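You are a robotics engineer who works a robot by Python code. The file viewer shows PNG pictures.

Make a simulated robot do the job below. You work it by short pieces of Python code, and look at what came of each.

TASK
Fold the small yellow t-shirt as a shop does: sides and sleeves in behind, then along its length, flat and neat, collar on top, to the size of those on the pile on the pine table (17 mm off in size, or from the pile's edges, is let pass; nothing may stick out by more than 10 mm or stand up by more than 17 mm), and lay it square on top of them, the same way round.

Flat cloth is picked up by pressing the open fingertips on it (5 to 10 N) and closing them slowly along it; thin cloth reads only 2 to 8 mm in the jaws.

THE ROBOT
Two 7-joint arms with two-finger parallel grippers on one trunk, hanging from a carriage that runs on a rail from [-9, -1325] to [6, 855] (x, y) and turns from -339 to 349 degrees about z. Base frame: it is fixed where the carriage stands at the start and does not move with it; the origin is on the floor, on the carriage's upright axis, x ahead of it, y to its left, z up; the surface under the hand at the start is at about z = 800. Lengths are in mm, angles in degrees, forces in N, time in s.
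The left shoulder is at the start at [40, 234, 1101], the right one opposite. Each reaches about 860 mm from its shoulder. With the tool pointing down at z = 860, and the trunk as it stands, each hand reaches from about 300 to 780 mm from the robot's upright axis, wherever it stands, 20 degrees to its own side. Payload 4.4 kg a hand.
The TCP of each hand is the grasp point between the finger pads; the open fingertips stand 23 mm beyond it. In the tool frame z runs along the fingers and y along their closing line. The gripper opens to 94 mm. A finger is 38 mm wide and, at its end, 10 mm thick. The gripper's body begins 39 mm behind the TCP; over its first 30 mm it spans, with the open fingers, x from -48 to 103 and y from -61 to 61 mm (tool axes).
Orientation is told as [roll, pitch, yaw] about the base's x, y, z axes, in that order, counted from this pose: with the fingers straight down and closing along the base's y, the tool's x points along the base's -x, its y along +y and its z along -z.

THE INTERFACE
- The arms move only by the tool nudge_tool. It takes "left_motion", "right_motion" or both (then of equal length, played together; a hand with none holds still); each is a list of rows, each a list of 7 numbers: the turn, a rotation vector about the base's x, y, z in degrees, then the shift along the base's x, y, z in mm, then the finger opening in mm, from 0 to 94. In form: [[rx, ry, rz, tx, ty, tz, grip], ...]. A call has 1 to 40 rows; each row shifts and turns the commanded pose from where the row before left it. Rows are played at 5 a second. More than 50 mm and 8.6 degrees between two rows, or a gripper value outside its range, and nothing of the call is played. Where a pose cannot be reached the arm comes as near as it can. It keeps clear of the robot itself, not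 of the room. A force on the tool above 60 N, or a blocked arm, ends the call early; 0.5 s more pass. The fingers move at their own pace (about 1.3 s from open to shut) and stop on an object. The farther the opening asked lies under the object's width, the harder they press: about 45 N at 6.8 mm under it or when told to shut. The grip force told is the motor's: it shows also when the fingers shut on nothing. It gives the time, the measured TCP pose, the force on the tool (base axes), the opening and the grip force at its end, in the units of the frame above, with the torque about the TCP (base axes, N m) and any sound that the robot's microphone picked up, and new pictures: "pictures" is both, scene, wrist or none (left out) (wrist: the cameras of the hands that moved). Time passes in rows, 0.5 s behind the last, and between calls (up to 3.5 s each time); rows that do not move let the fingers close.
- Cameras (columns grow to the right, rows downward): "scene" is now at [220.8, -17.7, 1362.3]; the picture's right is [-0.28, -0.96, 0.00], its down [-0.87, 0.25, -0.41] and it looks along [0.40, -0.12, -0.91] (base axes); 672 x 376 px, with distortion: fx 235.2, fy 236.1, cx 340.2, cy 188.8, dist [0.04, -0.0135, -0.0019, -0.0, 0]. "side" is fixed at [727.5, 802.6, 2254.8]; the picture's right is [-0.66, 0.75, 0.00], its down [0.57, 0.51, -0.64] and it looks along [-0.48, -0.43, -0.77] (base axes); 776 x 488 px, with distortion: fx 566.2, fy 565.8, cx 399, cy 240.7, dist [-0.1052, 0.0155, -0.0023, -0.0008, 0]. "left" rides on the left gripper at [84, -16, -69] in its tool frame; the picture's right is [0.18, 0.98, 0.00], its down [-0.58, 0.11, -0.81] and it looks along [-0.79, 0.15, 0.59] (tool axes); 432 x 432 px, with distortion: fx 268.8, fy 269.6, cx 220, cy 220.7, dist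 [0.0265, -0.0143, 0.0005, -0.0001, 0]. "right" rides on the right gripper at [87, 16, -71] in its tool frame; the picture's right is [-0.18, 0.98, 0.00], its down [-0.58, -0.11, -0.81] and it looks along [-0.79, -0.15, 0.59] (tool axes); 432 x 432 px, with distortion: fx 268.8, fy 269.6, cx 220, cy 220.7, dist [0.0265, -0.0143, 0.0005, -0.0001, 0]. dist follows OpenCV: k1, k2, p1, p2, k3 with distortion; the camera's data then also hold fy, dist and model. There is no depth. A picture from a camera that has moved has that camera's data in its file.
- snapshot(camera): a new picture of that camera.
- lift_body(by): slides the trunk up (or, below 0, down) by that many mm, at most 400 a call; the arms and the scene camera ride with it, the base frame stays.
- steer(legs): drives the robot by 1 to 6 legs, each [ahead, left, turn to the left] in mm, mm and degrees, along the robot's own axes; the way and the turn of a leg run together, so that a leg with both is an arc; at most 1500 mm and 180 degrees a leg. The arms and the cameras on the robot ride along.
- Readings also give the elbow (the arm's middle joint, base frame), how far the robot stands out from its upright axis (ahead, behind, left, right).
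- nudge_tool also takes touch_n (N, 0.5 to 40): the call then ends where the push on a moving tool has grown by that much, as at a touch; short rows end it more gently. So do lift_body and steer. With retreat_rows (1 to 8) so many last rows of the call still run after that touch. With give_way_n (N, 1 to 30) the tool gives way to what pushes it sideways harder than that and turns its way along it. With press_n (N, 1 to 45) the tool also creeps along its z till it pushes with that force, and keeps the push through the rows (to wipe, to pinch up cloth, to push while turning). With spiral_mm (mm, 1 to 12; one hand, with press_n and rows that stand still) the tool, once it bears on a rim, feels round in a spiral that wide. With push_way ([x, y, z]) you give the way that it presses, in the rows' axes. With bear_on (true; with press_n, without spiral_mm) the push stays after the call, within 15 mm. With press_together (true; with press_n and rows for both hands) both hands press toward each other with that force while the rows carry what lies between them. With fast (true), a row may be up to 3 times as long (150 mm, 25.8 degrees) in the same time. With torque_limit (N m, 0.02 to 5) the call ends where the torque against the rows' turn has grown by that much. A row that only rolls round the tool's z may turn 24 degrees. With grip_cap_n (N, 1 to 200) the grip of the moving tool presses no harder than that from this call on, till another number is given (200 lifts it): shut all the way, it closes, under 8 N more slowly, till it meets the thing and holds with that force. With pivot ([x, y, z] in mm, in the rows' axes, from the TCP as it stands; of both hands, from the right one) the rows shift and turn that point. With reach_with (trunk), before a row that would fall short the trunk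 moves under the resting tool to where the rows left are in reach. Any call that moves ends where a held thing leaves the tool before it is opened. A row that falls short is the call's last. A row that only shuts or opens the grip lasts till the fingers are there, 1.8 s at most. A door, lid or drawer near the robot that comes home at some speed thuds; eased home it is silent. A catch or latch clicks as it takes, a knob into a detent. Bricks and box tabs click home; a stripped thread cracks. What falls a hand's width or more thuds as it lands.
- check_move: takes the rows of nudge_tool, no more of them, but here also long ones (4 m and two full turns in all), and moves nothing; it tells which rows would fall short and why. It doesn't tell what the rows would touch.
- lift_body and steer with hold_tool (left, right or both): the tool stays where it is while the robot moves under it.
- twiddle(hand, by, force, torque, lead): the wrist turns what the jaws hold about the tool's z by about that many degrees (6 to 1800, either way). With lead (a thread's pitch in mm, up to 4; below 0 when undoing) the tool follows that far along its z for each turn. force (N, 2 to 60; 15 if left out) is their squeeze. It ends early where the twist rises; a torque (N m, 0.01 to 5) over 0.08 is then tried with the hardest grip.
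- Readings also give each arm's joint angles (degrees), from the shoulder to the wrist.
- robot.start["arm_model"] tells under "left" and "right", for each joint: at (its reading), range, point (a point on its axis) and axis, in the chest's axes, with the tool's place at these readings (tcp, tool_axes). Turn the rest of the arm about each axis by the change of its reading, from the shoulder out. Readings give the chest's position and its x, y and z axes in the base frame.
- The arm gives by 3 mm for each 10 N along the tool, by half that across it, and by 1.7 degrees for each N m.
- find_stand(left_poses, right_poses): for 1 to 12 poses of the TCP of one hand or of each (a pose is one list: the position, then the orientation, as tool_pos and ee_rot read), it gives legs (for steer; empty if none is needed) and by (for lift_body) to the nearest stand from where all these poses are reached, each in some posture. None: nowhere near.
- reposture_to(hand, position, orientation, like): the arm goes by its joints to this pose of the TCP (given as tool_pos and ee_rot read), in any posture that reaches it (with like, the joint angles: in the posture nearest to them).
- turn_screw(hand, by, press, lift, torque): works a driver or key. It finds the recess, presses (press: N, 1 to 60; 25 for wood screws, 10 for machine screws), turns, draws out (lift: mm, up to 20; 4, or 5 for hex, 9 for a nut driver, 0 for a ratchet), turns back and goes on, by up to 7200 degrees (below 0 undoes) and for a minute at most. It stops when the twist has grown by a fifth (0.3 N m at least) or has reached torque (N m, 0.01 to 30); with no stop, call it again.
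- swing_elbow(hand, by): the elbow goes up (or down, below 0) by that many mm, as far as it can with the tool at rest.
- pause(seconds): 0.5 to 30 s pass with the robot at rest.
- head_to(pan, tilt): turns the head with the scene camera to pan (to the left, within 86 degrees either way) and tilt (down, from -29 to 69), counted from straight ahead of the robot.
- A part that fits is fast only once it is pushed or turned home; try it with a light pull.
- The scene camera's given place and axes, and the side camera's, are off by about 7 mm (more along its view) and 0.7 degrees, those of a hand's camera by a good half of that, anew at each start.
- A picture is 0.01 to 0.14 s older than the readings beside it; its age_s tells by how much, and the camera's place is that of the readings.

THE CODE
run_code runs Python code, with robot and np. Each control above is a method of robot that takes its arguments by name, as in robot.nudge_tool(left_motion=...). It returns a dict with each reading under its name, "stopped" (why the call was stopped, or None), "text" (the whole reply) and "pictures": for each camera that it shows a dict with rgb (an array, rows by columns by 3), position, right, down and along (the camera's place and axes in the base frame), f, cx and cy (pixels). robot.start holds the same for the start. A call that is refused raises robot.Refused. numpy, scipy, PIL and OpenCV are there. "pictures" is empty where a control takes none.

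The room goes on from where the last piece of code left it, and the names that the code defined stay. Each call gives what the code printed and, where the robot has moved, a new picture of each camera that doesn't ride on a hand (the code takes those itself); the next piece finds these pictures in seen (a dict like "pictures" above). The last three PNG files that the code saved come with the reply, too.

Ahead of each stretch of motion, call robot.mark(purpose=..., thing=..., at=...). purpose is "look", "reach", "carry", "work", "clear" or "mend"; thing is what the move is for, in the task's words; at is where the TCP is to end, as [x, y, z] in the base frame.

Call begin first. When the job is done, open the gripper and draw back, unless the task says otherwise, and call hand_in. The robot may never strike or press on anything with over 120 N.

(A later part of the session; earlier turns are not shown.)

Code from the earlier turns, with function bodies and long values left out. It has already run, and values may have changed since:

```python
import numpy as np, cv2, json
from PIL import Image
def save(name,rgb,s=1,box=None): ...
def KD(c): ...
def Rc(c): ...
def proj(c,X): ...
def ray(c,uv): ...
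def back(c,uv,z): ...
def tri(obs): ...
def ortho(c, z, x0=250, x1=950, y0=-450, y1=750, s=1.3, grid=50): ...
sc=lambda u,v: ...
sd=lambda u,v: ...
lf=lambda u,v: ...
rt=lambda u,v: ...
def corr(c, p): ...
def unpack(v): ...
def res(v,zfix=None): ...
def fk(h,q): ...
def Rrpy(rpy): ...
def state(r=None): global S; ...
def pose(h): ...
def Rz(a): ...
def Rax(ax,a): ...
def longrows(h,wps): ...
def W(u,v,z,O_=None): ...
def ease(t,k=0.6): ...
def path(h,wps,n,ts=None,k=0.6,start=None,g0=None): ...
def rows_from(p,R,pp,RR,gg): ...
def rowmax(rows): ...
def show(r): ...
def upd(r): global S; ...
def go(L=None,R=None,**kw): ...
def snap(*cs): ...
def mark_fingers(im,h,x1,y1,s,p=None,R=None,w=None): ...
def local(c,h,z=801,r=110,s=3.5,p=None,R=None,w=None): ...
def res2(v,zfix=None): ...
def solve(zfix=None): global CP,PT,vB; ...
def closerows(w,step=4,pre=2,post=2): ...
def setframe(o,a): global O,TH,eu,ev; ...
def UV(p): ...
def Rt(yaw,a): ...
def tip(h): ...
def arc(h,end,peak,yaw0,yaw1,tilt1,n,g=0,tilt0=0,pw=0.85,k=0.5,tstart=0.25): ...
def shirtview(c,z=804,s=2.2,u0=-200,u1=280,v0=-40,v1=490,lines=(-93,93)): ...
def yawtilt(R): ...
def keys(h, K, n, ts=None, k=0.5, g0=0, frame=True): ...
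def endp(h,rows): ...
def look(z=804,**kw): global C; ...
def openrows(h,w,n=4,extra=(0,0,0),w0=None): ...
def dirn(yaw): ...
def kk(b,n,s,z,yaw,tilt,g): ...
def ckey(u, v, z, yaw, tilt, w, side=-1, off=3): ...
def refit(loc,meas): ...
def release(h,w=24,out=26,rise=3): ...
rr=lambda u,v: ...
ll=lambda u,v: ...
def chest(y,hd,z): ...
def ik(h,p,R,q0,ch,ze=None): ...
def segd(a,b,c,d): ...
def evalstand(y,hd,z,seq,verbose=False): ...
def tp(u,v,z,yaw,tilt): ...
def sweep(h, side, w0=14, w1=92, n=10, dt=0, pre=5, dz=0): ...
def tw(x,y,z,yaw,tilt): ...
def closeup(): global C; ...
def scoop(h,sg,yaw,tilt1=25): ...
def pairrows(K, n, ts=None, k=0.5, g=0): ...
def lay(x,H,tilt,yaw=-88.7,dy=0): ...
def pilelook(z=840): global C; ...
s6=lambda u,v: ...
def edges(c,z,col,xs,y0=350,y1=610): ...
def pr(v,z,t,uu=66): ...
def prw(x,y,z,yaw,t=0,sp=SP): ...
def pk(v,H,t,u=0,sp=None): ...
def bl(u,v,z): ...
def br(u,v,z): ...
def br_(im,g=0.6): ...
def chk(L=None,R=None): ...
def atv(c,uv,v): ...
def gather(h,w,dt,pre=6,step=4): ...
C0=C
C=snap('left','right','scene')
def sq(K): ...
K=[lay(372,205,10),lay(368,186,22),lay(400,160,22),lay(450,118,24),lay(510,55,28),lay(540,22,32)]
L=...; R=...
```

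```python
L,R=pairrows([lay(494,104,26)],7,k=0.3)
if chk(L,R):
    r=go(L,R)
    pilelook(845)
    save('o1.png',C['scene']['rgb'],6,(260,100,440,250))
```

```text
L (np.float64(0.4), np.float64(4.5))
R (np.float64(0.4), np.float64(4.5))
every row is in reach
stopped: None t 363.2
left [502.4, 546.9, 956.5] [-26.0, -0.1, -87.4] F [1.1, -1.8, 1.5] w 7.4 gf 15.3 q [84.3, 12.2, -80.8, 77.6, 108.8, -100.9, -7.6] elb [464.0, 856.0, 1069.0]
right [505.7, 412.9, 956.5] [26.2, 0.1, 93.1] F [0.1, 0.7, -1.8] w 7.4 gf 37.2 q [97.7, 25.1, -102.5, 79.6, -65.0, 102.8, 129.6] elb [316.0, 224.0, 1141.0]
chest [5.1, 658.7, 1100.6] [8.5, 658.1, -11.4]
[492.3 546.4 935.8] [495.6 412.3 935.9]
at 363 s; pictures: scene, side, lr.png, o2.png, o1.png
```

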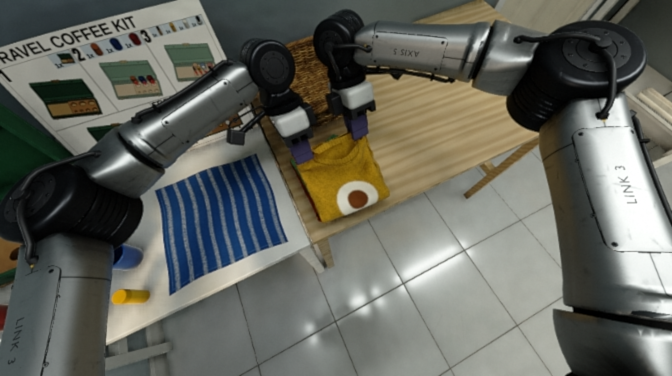

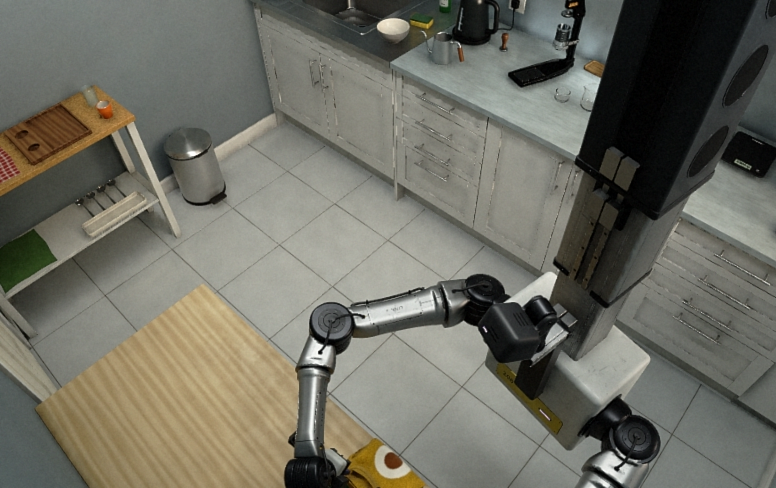

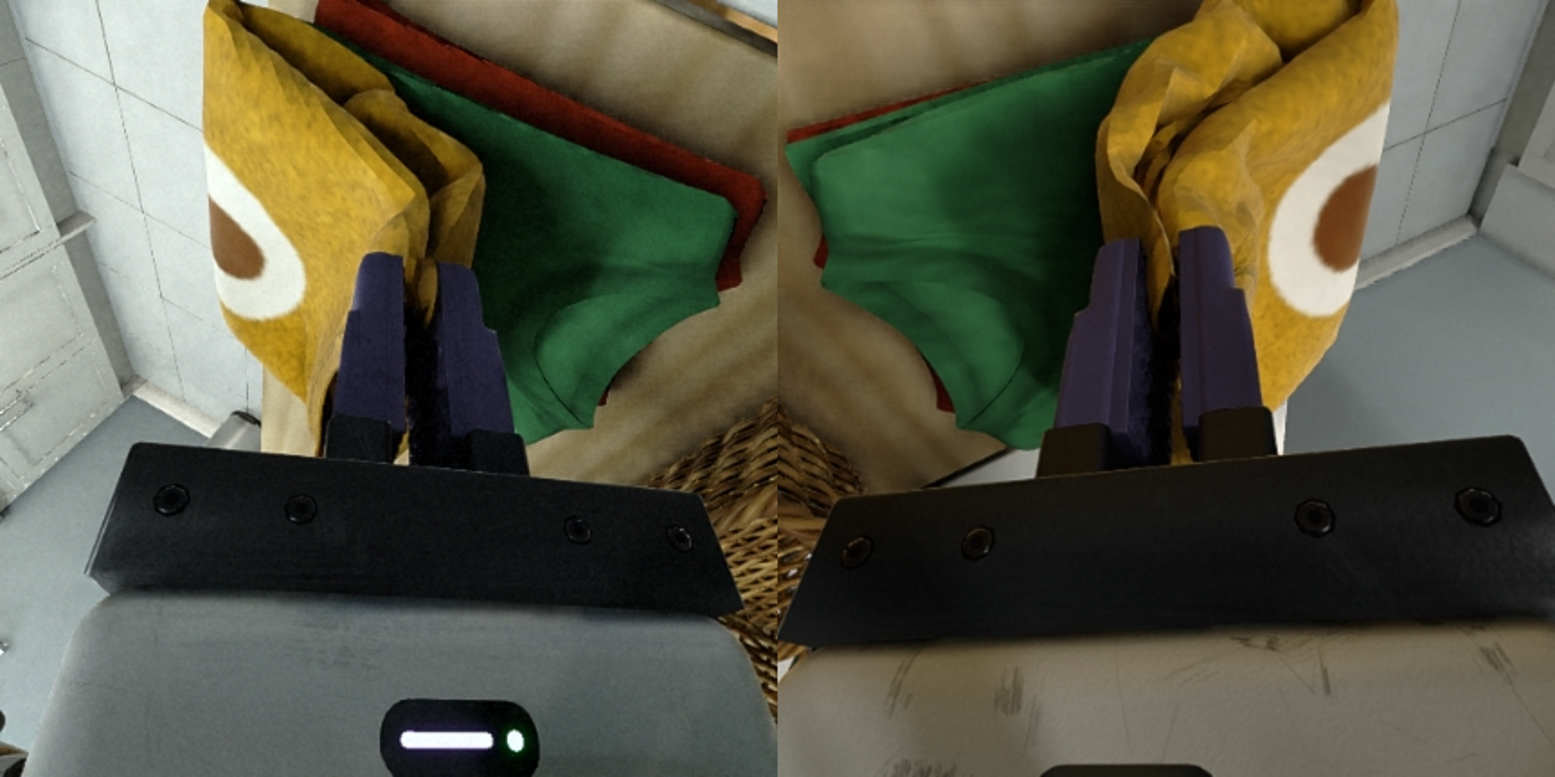

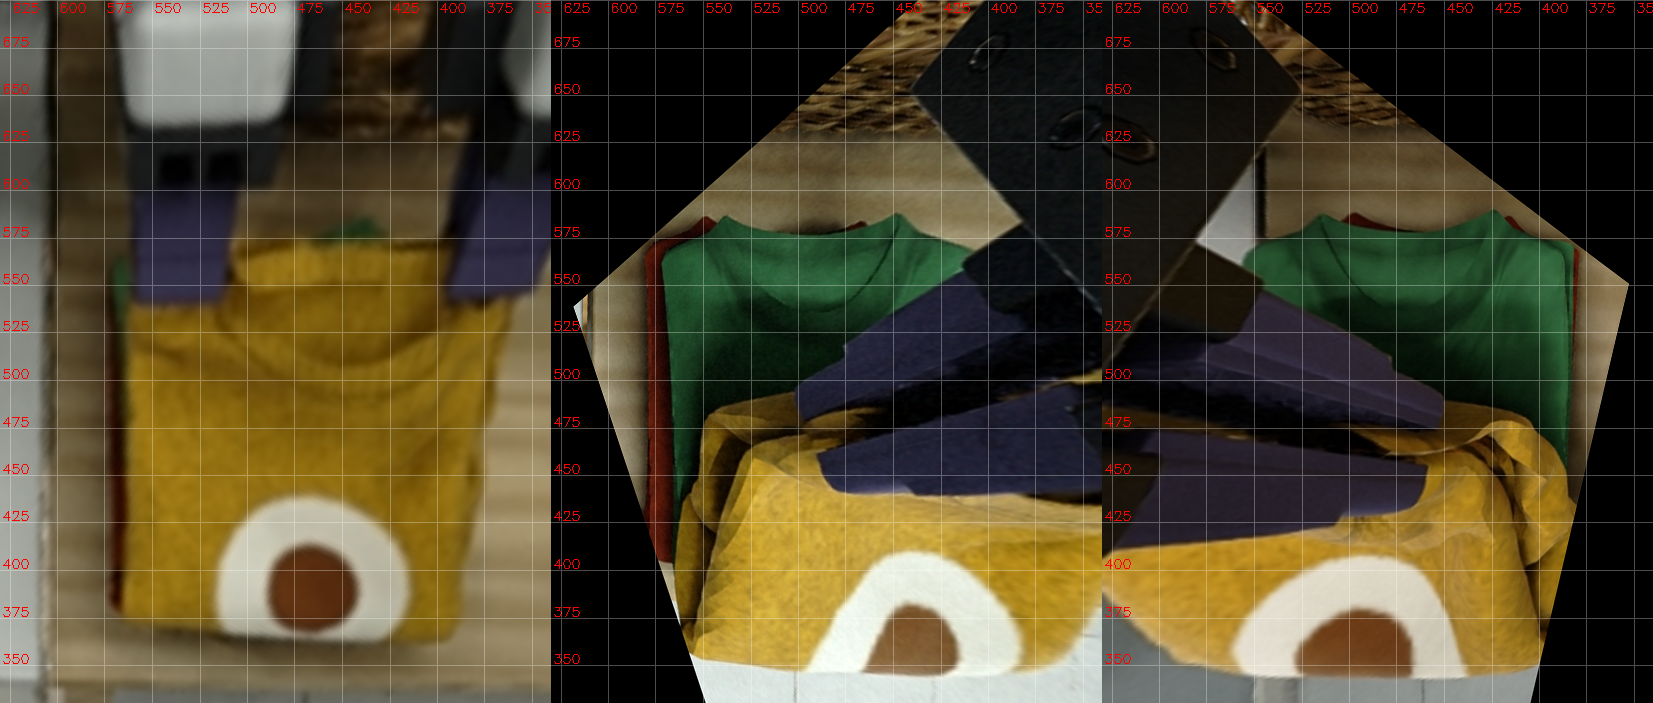

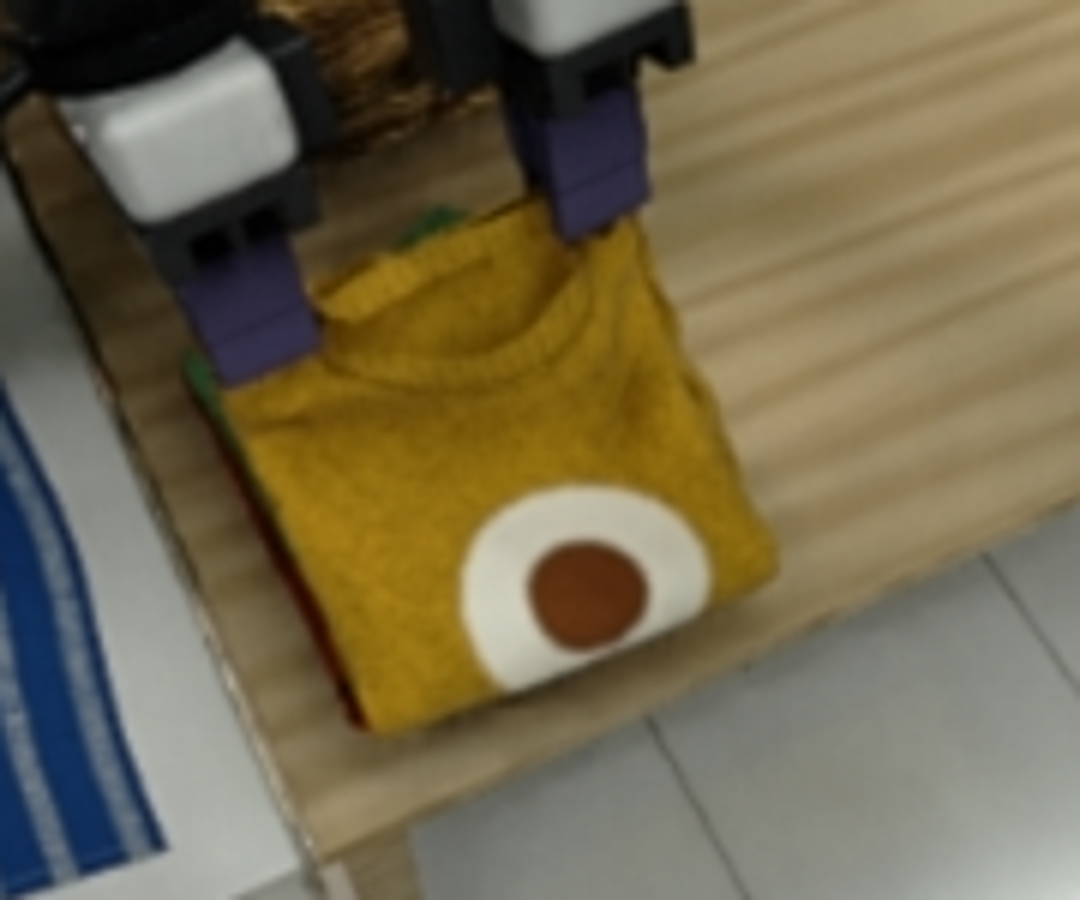

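```python
L,R=pairrows([lay(515,102,28)],6,k=0.3)
if chk(L,R):
    r=go(L,R)
    pilelook(850)
    save('o1.png',C['scene']['rgb'],6,(260,100,440,250))
```

```text
L (np.float64(0.4), np.float64(4.2))
R (np.float64(0.4), np.float64(4.2))
every row is in reach
stopped: None t 366.3
left [524.5, 547.0, 954.4] [-28.1, 0.1, -87.2] F [1.4, -1.8, 1.1] w 7.4 gf 15.5 q [84.2, 10.5, -80.5, 70.5, 109.3, -103.3, -12.2] elb [463.0, 845.0, 1068.0]
right [527.2, 413.8, 954.0] [27.9, -0.2, 93.0] F [0.7, -0.1, -2.3] w 7.4 gf 36.8 q [96.7, 21.5, -102.6, 71.8, -64.7, 105.2, 125.7] elb [328.0, 244.0, 1136.0]
chest [4.9, 658.7, 1100.6] [8.5, 658.1, -11.4]
[513.7 546.5 934.1] [516.4 413.3 933.7]
at 366 s; pictures: scene, side, lr.png, o2.png, o1.png
```

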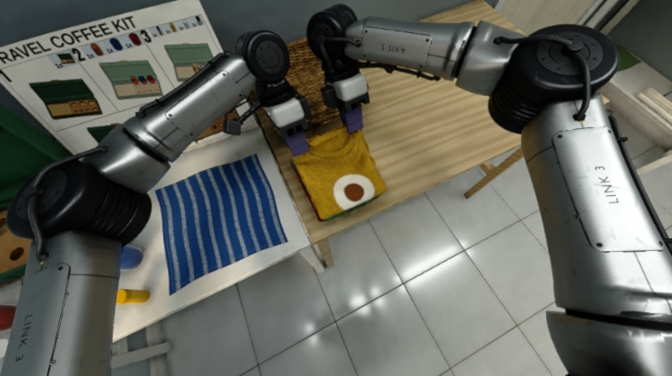

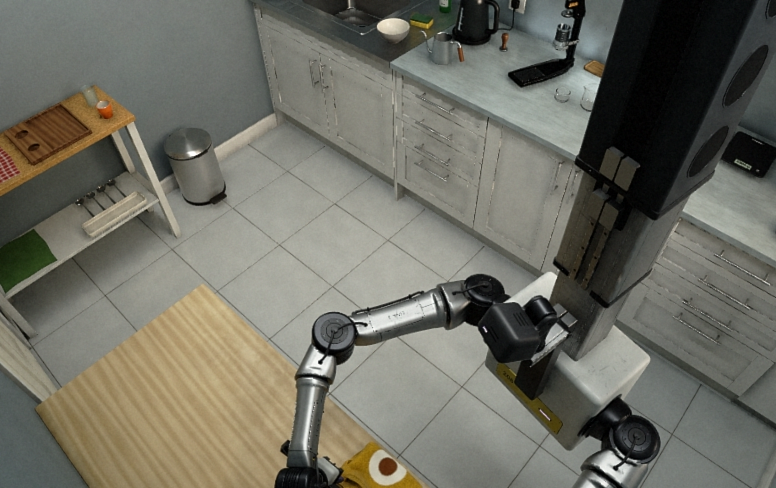

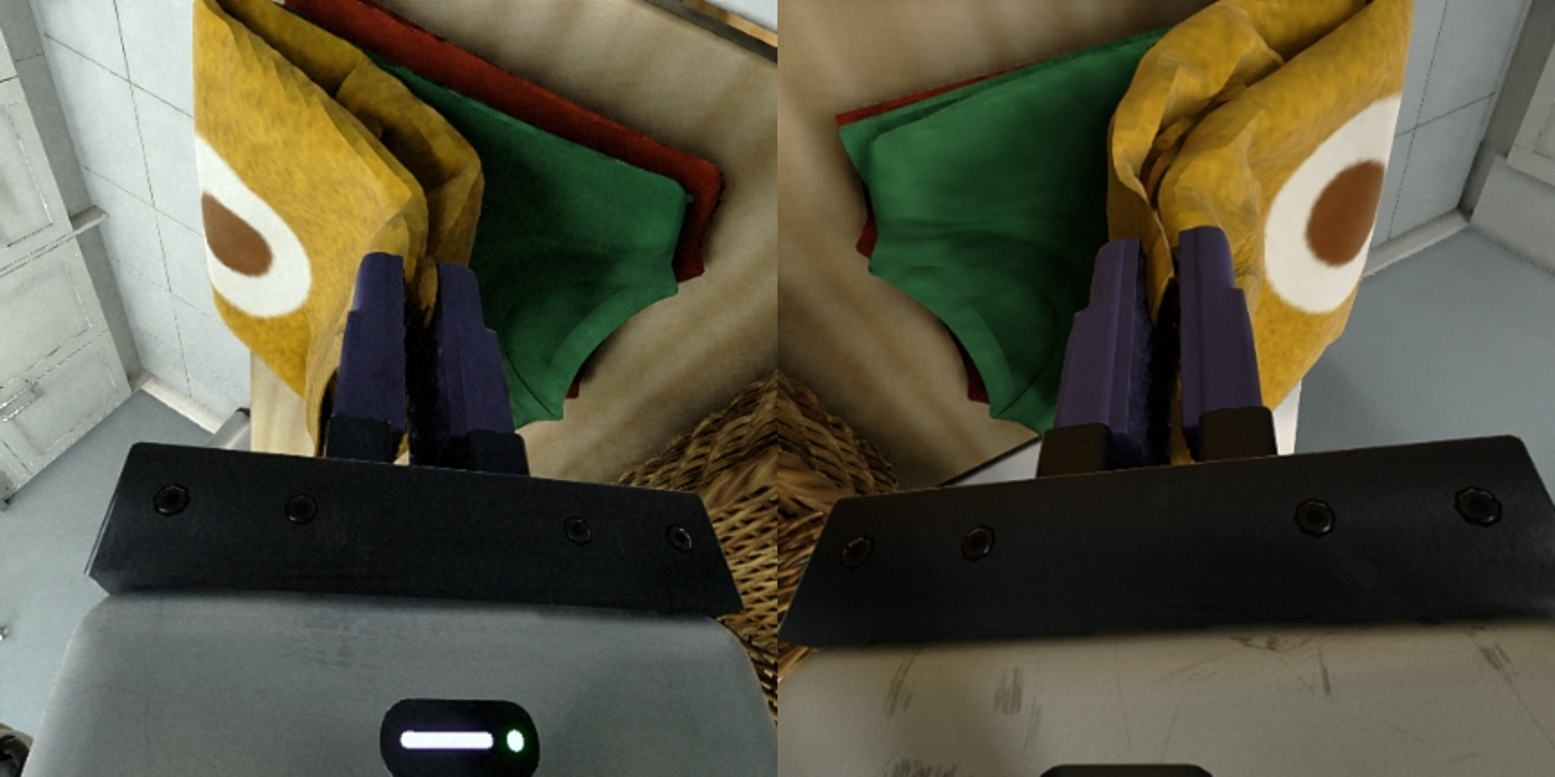

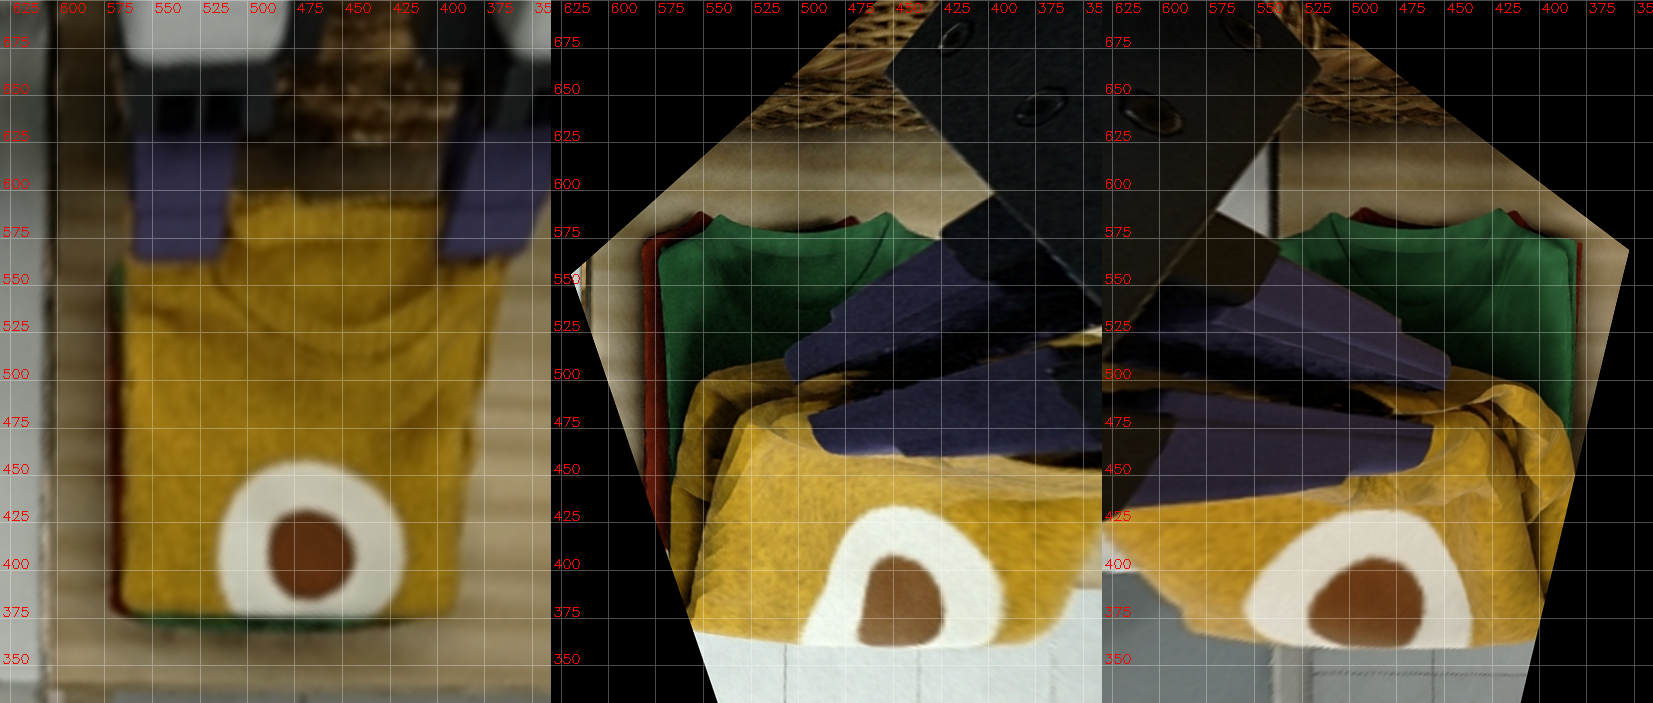

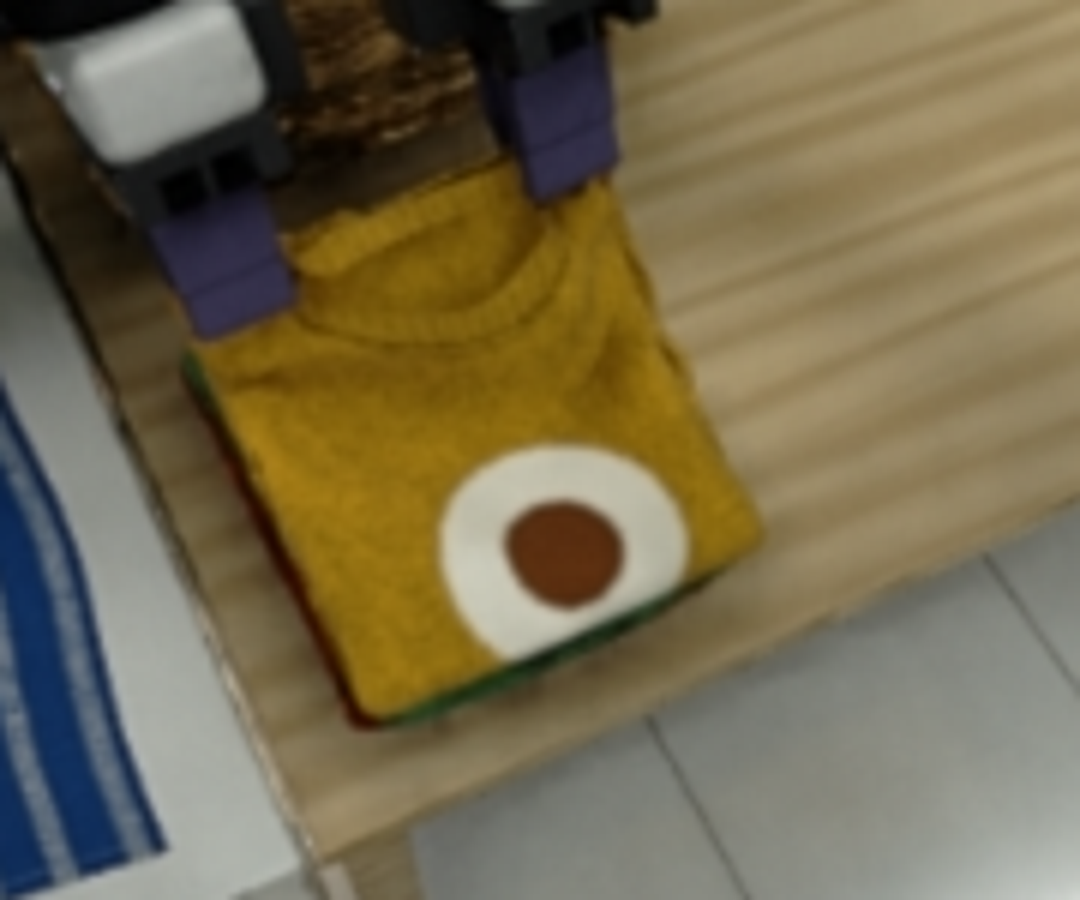

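```python
def sideview(c,y,x0=350,x1=620,z0=795,z1=970,s=3.0,grid=25):
    H=int((z1-z0)*s);Wd=int((x1-x0)*s)
    zs=z1-np.arange(H)/s; xs=x0+np.arange(Wd)/s
    Z,X=np.meshgrid(zs,xs,indexing='ij')
    uv=proj(c,np.stack([X.ravel(),np.full(X.size,y),Z.ravel()],1)).astype(np.float32)
    im=cv2.remap(c['rgb'],uv[:,0].reshape(H,Wd),uv[:,1].reshape(H,Wd),cv2.INTER_CUBIC)
    ov=im.copy()
    for z in range(int(np.ceil(z0/grid))*grid,int(z1)+1,grid):
        r=int(round((z1-z)*s)); cv2.line(ov,(0,r),(Wd,r),(255,255,255),1)
        for I in(im,ov): cv2.putText(I,str(z),(2,r-2),0,0.45,(255,0,0),1)
    for x in range(int(np.ceil(x0/grid))*grid,int(x1)+1,grid):
        r=int(round((x-x0)*s)); cv2.line(ov,(r,0),(r,H),(255,255,255),1)
        for I in(im,ov): cv2.putText(I,str(x),(r+2,12),0,0.45,(255,0,0),1)
    return cv2.addWeighted(im,0.7,ov,0.3,0)
Image.fromarray(np.hstack([sideview(C['left'],563),sideview(C['right'],394)])).save('sv.png')
print(C['left']['position'],C['right']['position'])
```

```text
[ 538.69960951  640.67672647 1030.02695965] [ 549.4206403   331.56422181 1022.52393745]
at 366 s; pictures: sv.png
```

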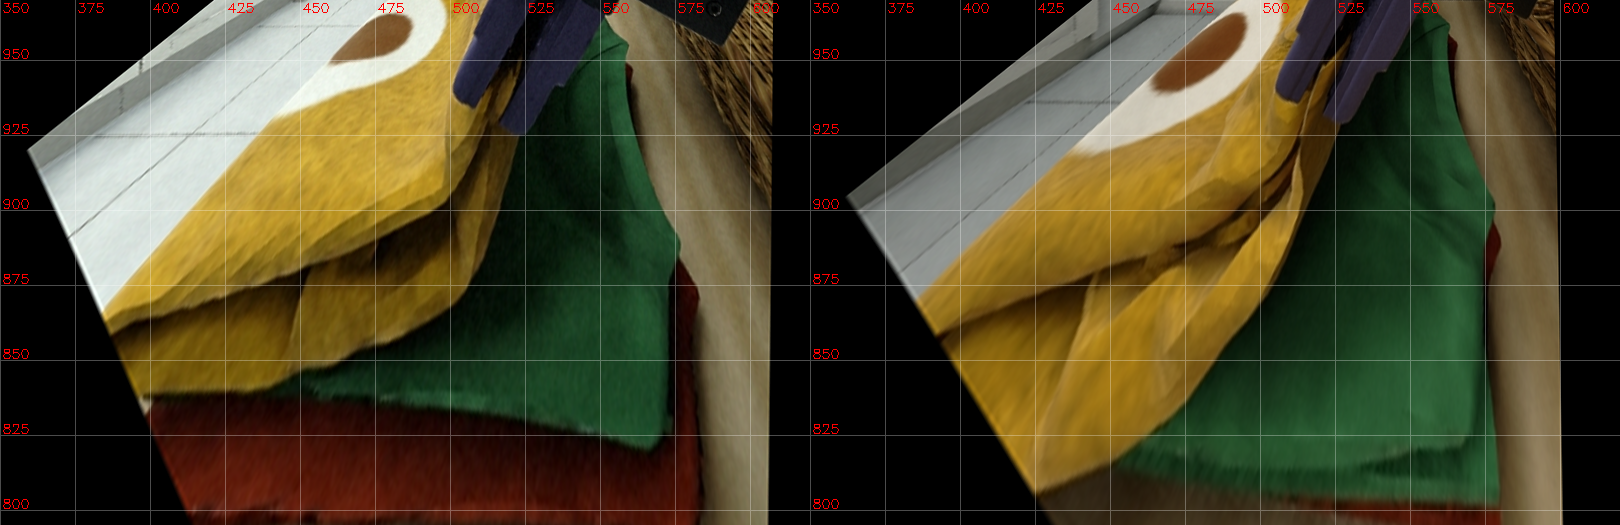

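```python
L,R=pairrows([lay(533,80,28),lay(546,52,27,dy=0.5),lay(552,24,26,dy=1)],13,k=0.4)
if chk(L,R):
    r=go(L,R)
    pilelook(850)
    save('o1.png',C['scene']['rgb'],6,(260,100,440,250))
    Image.fromarray(np.hstack([sideview(C['left'],563),sideview(C['right'],394)])).save('sv.png')
```

```text
L (np.float64(0.4), np.float64(8.9))
R (np.float64(0.4), np.float64(8.9))
every row is in reach
stopped: None t 369.5
left [562.1, 548.6, 877.8] [-26.3, -0.3, -87.2] F [1.7, -2.0, 5.9] w 7.8 gf 16.5 q [79.7, 7.8, -84.3, 59.6, 103.3, -99.0, -22.9] elb [456.0, 828.0, 1037.0]
right [564.5, 415.0, 879.4] [26.3, 0.0, 93.1] F [-0.2, 0.5, 5.2] w 7.8 gf 37.3 q [89.8, 15.2, -104.8, 58.5, -70.0, 100.7, 117.8] elb [347.0, 281.0, 1092.0]
chest [5.5, 658.4, 1100.7] [8.5, 658.1, -11.4]
[551.9 548.  857.2] [554.3 414.4 858.8]
at 370 s; pictures: scene, side, o2.png, o1.png, sv.png
```

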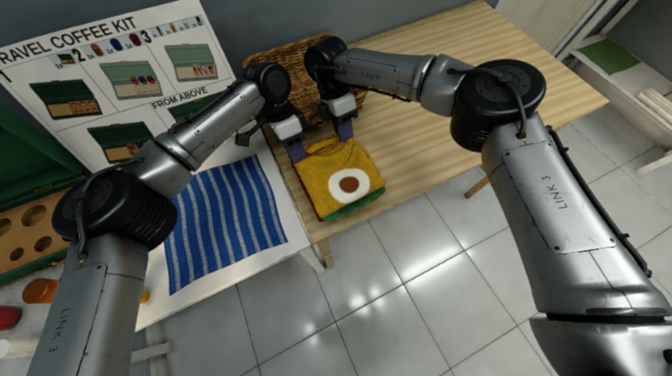

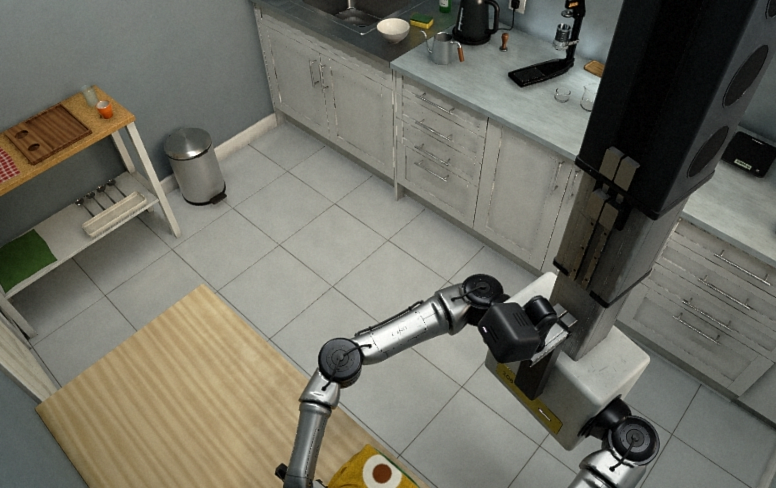

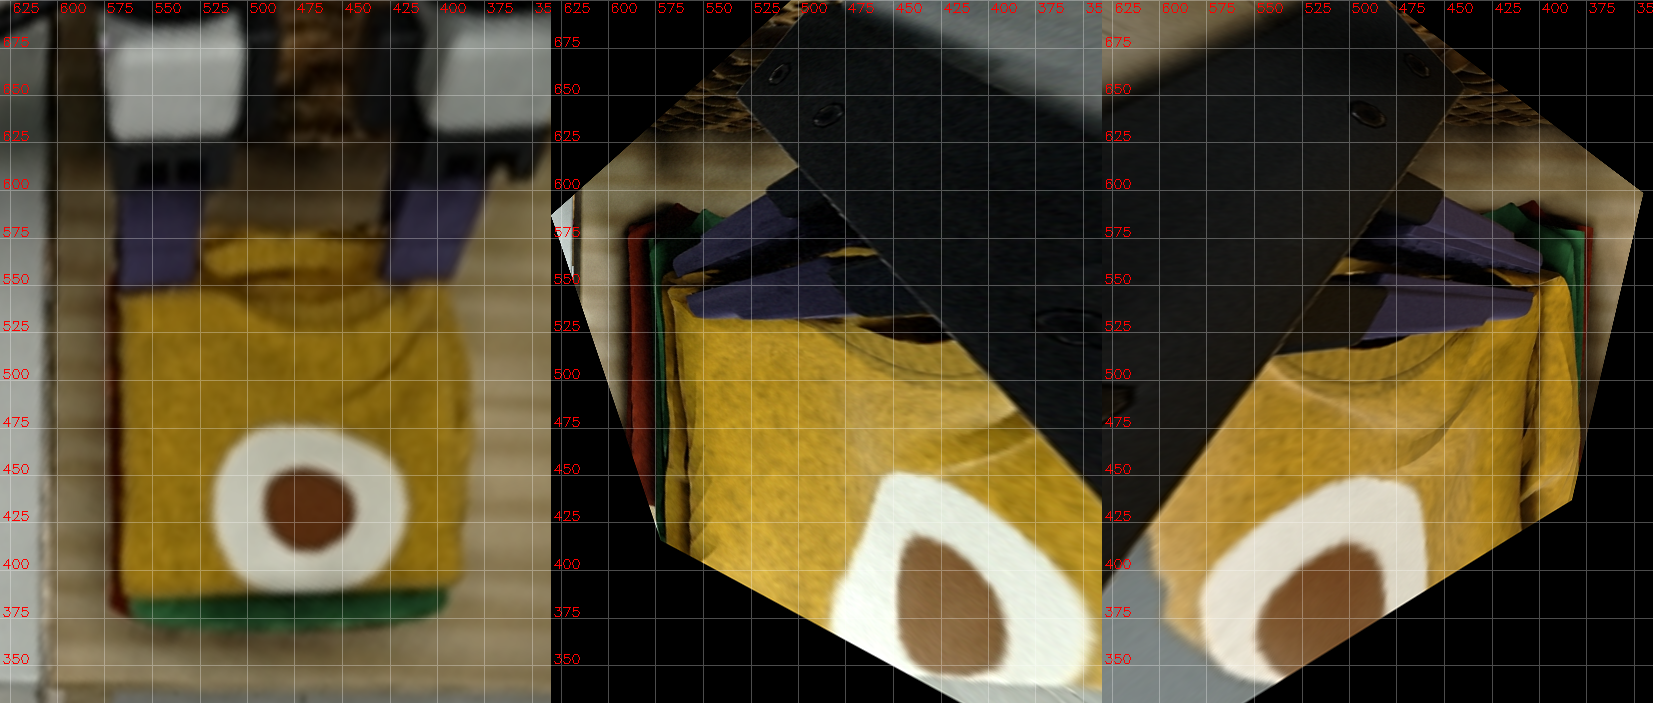

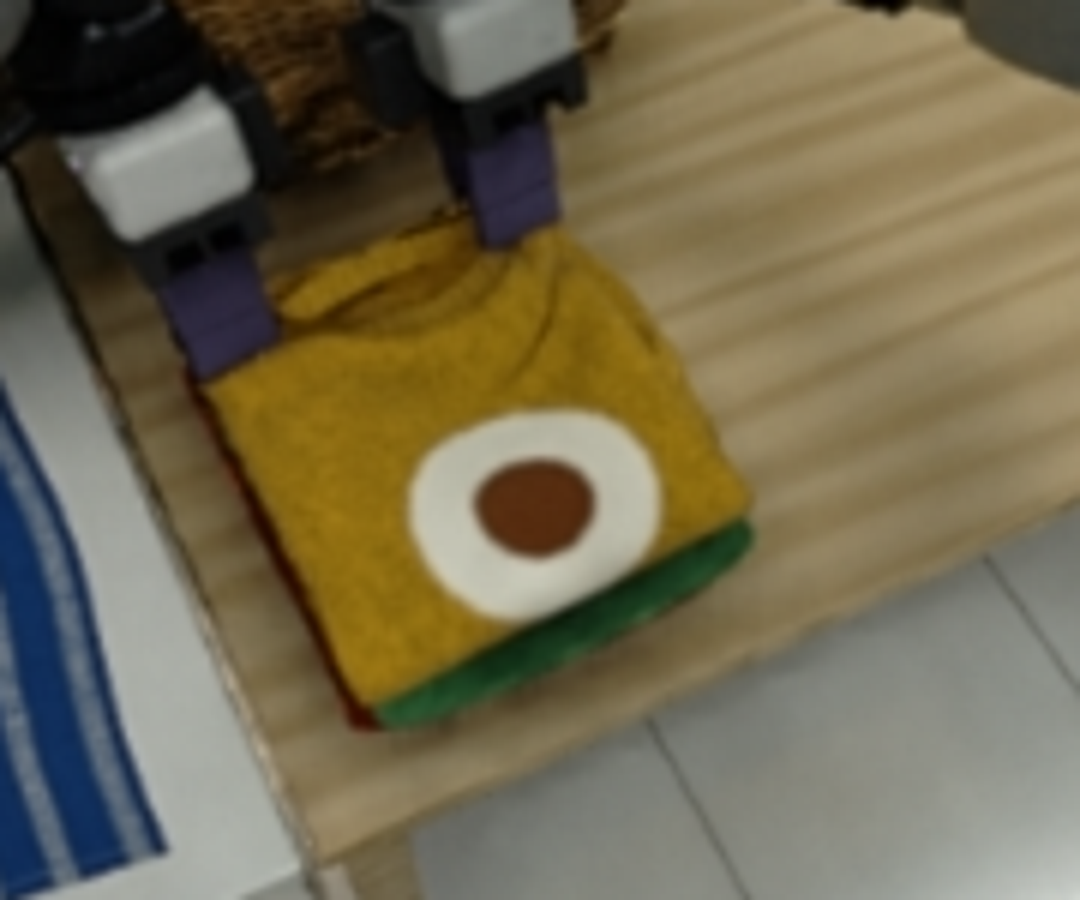

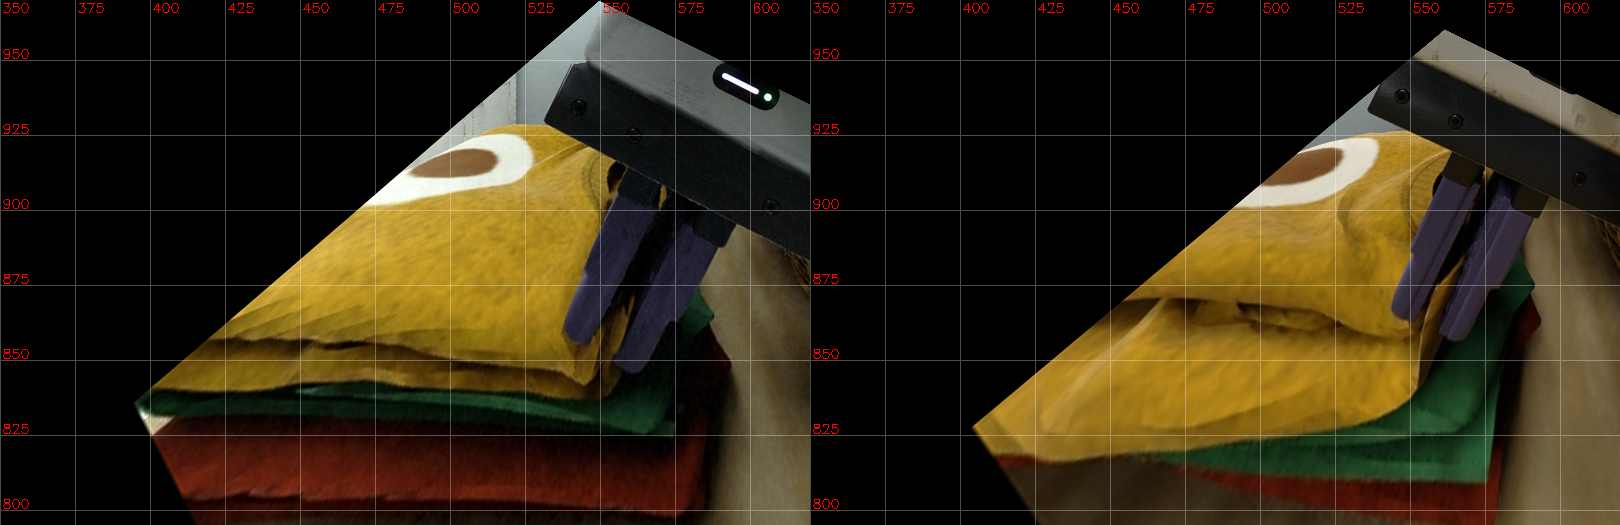

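```python
C=snap('left','right','scene','side')
Image.fromarray(np.hstack([ortho(C['scene'],858,340,620,350,610,3,25),ortho(C['side'],858,340,620,350,610,3,25)])).save('o2.png')
save('lr.png',np.hstack([C['left']['rgb'],C['right']['rgb']]),1.8)
print(C['side']['position'],C['scene']['position'])
```

```text
[ 726.05156734  799.69801938 2254.54586326] [ 219.15093147  597.05412837 1364.53829504]
at 373 s; pictures: o2.png, lr.png
```

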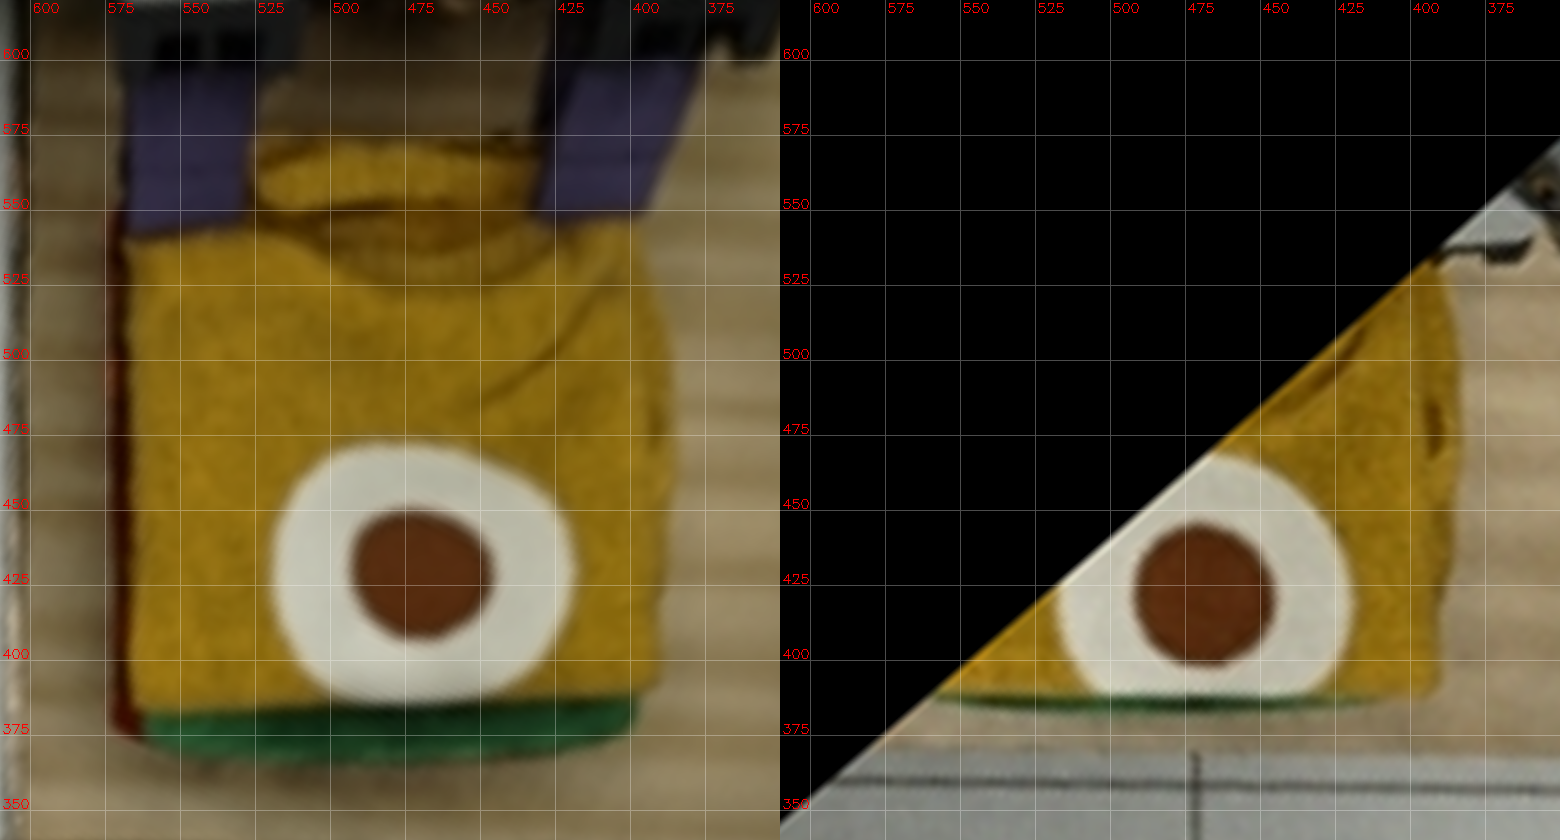

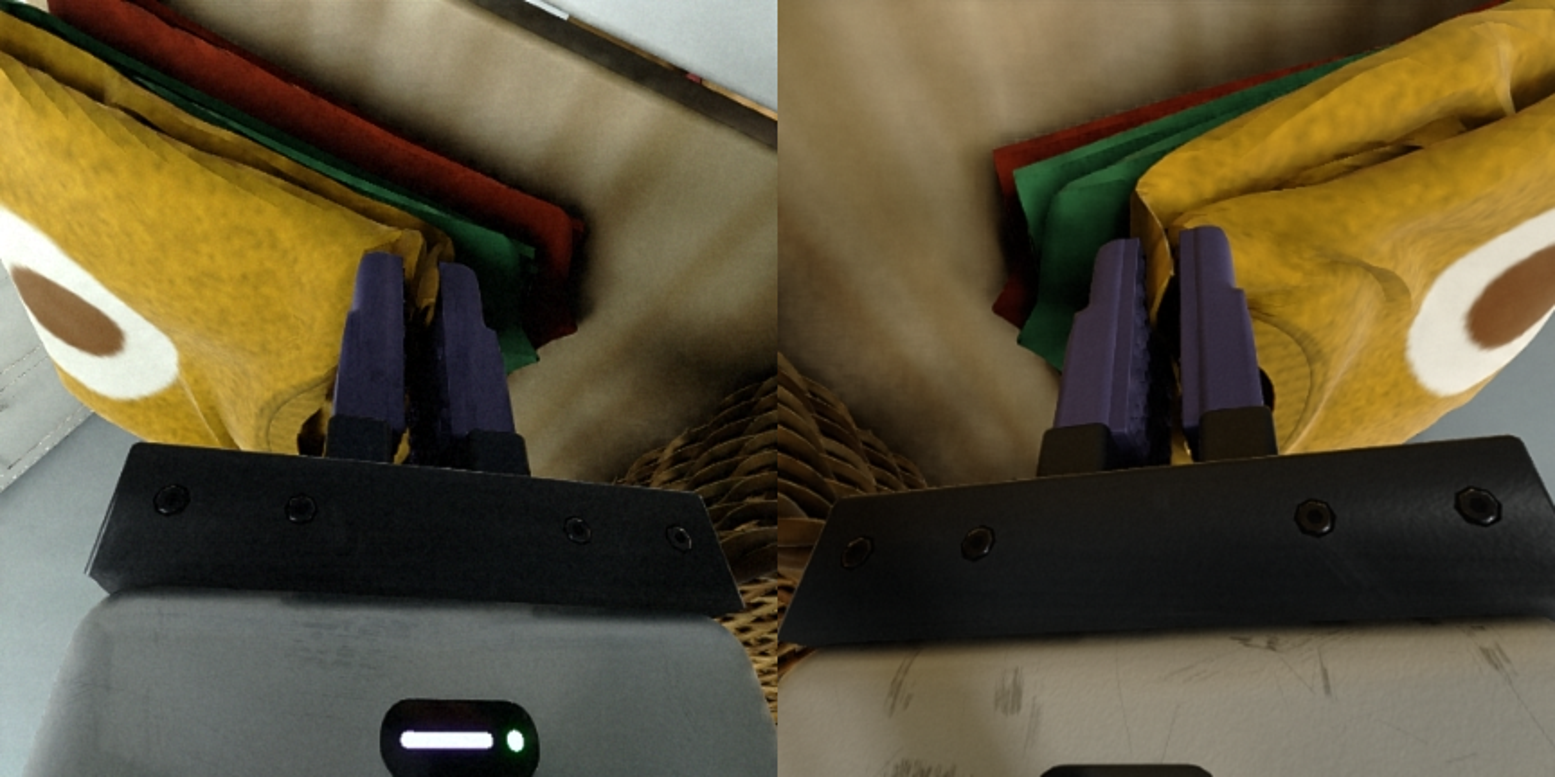

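```python
robot.mark(purpose="mend",thing="yellow t-shirt, 12 mm short of the pile's near edge",at=[369,543,1052])
L,R=pairrows([lay(544,54,27,dy=0.5),lay(515,103,26),lay(465,156,24),lay(415,186,22),lay(361,200,22,dy=0.5)],19,ts=np.array([3,6.5,10.5,14.5,19.]),k=0.4)
if chk(L,R):
    r=go(L,R)
    pilelook(850)
    Image.fromarray(np.hstack([sideview(C['left'],563,300,480,800,1050,3.5),sideview(C['right'],394,300,480,800,1050,3.5)])).save('sv.png')
    save('lr.png',np.hstack([C['left']['rgb'],C['right']['rgb']]),1.8)
```

```text
L (np.float64(0.8), np.float64(23.6))
R (np.float64(0.8), np.float64(23.6))
every row is in reach
stopped: None t 378.0
left [366.8, 544.4, 1052.1] [-21.9, 0.2, -87.1] F [2.9, -1.9, 1.1] w 7.4 gf 15.2 q [92.3, 13.0, -76.1, 103.2, 116.9, -97.1, 19.2] elb [465.0, 862.0, 1124.0]
right [369.8, 410.6, 1050.9] [21.9, -0.1, 93.6] F [1.6, 0.0, -3.0] w 7.4 gf 36.5 q [112.9, 40.1, -102.2, 112.4, -54.8, 98.6, 145.8] elb [235.0, 152.0, 1214.0]
chest [5.0, 658.7, 1101.0] [8.5, 658.1, -11.4]
[ 358.2  544.  1030.8] [ 361.2  410.1 1029.6]
at 378 s; pictures: scene, side, o2.png, sv.png, lr.png
```

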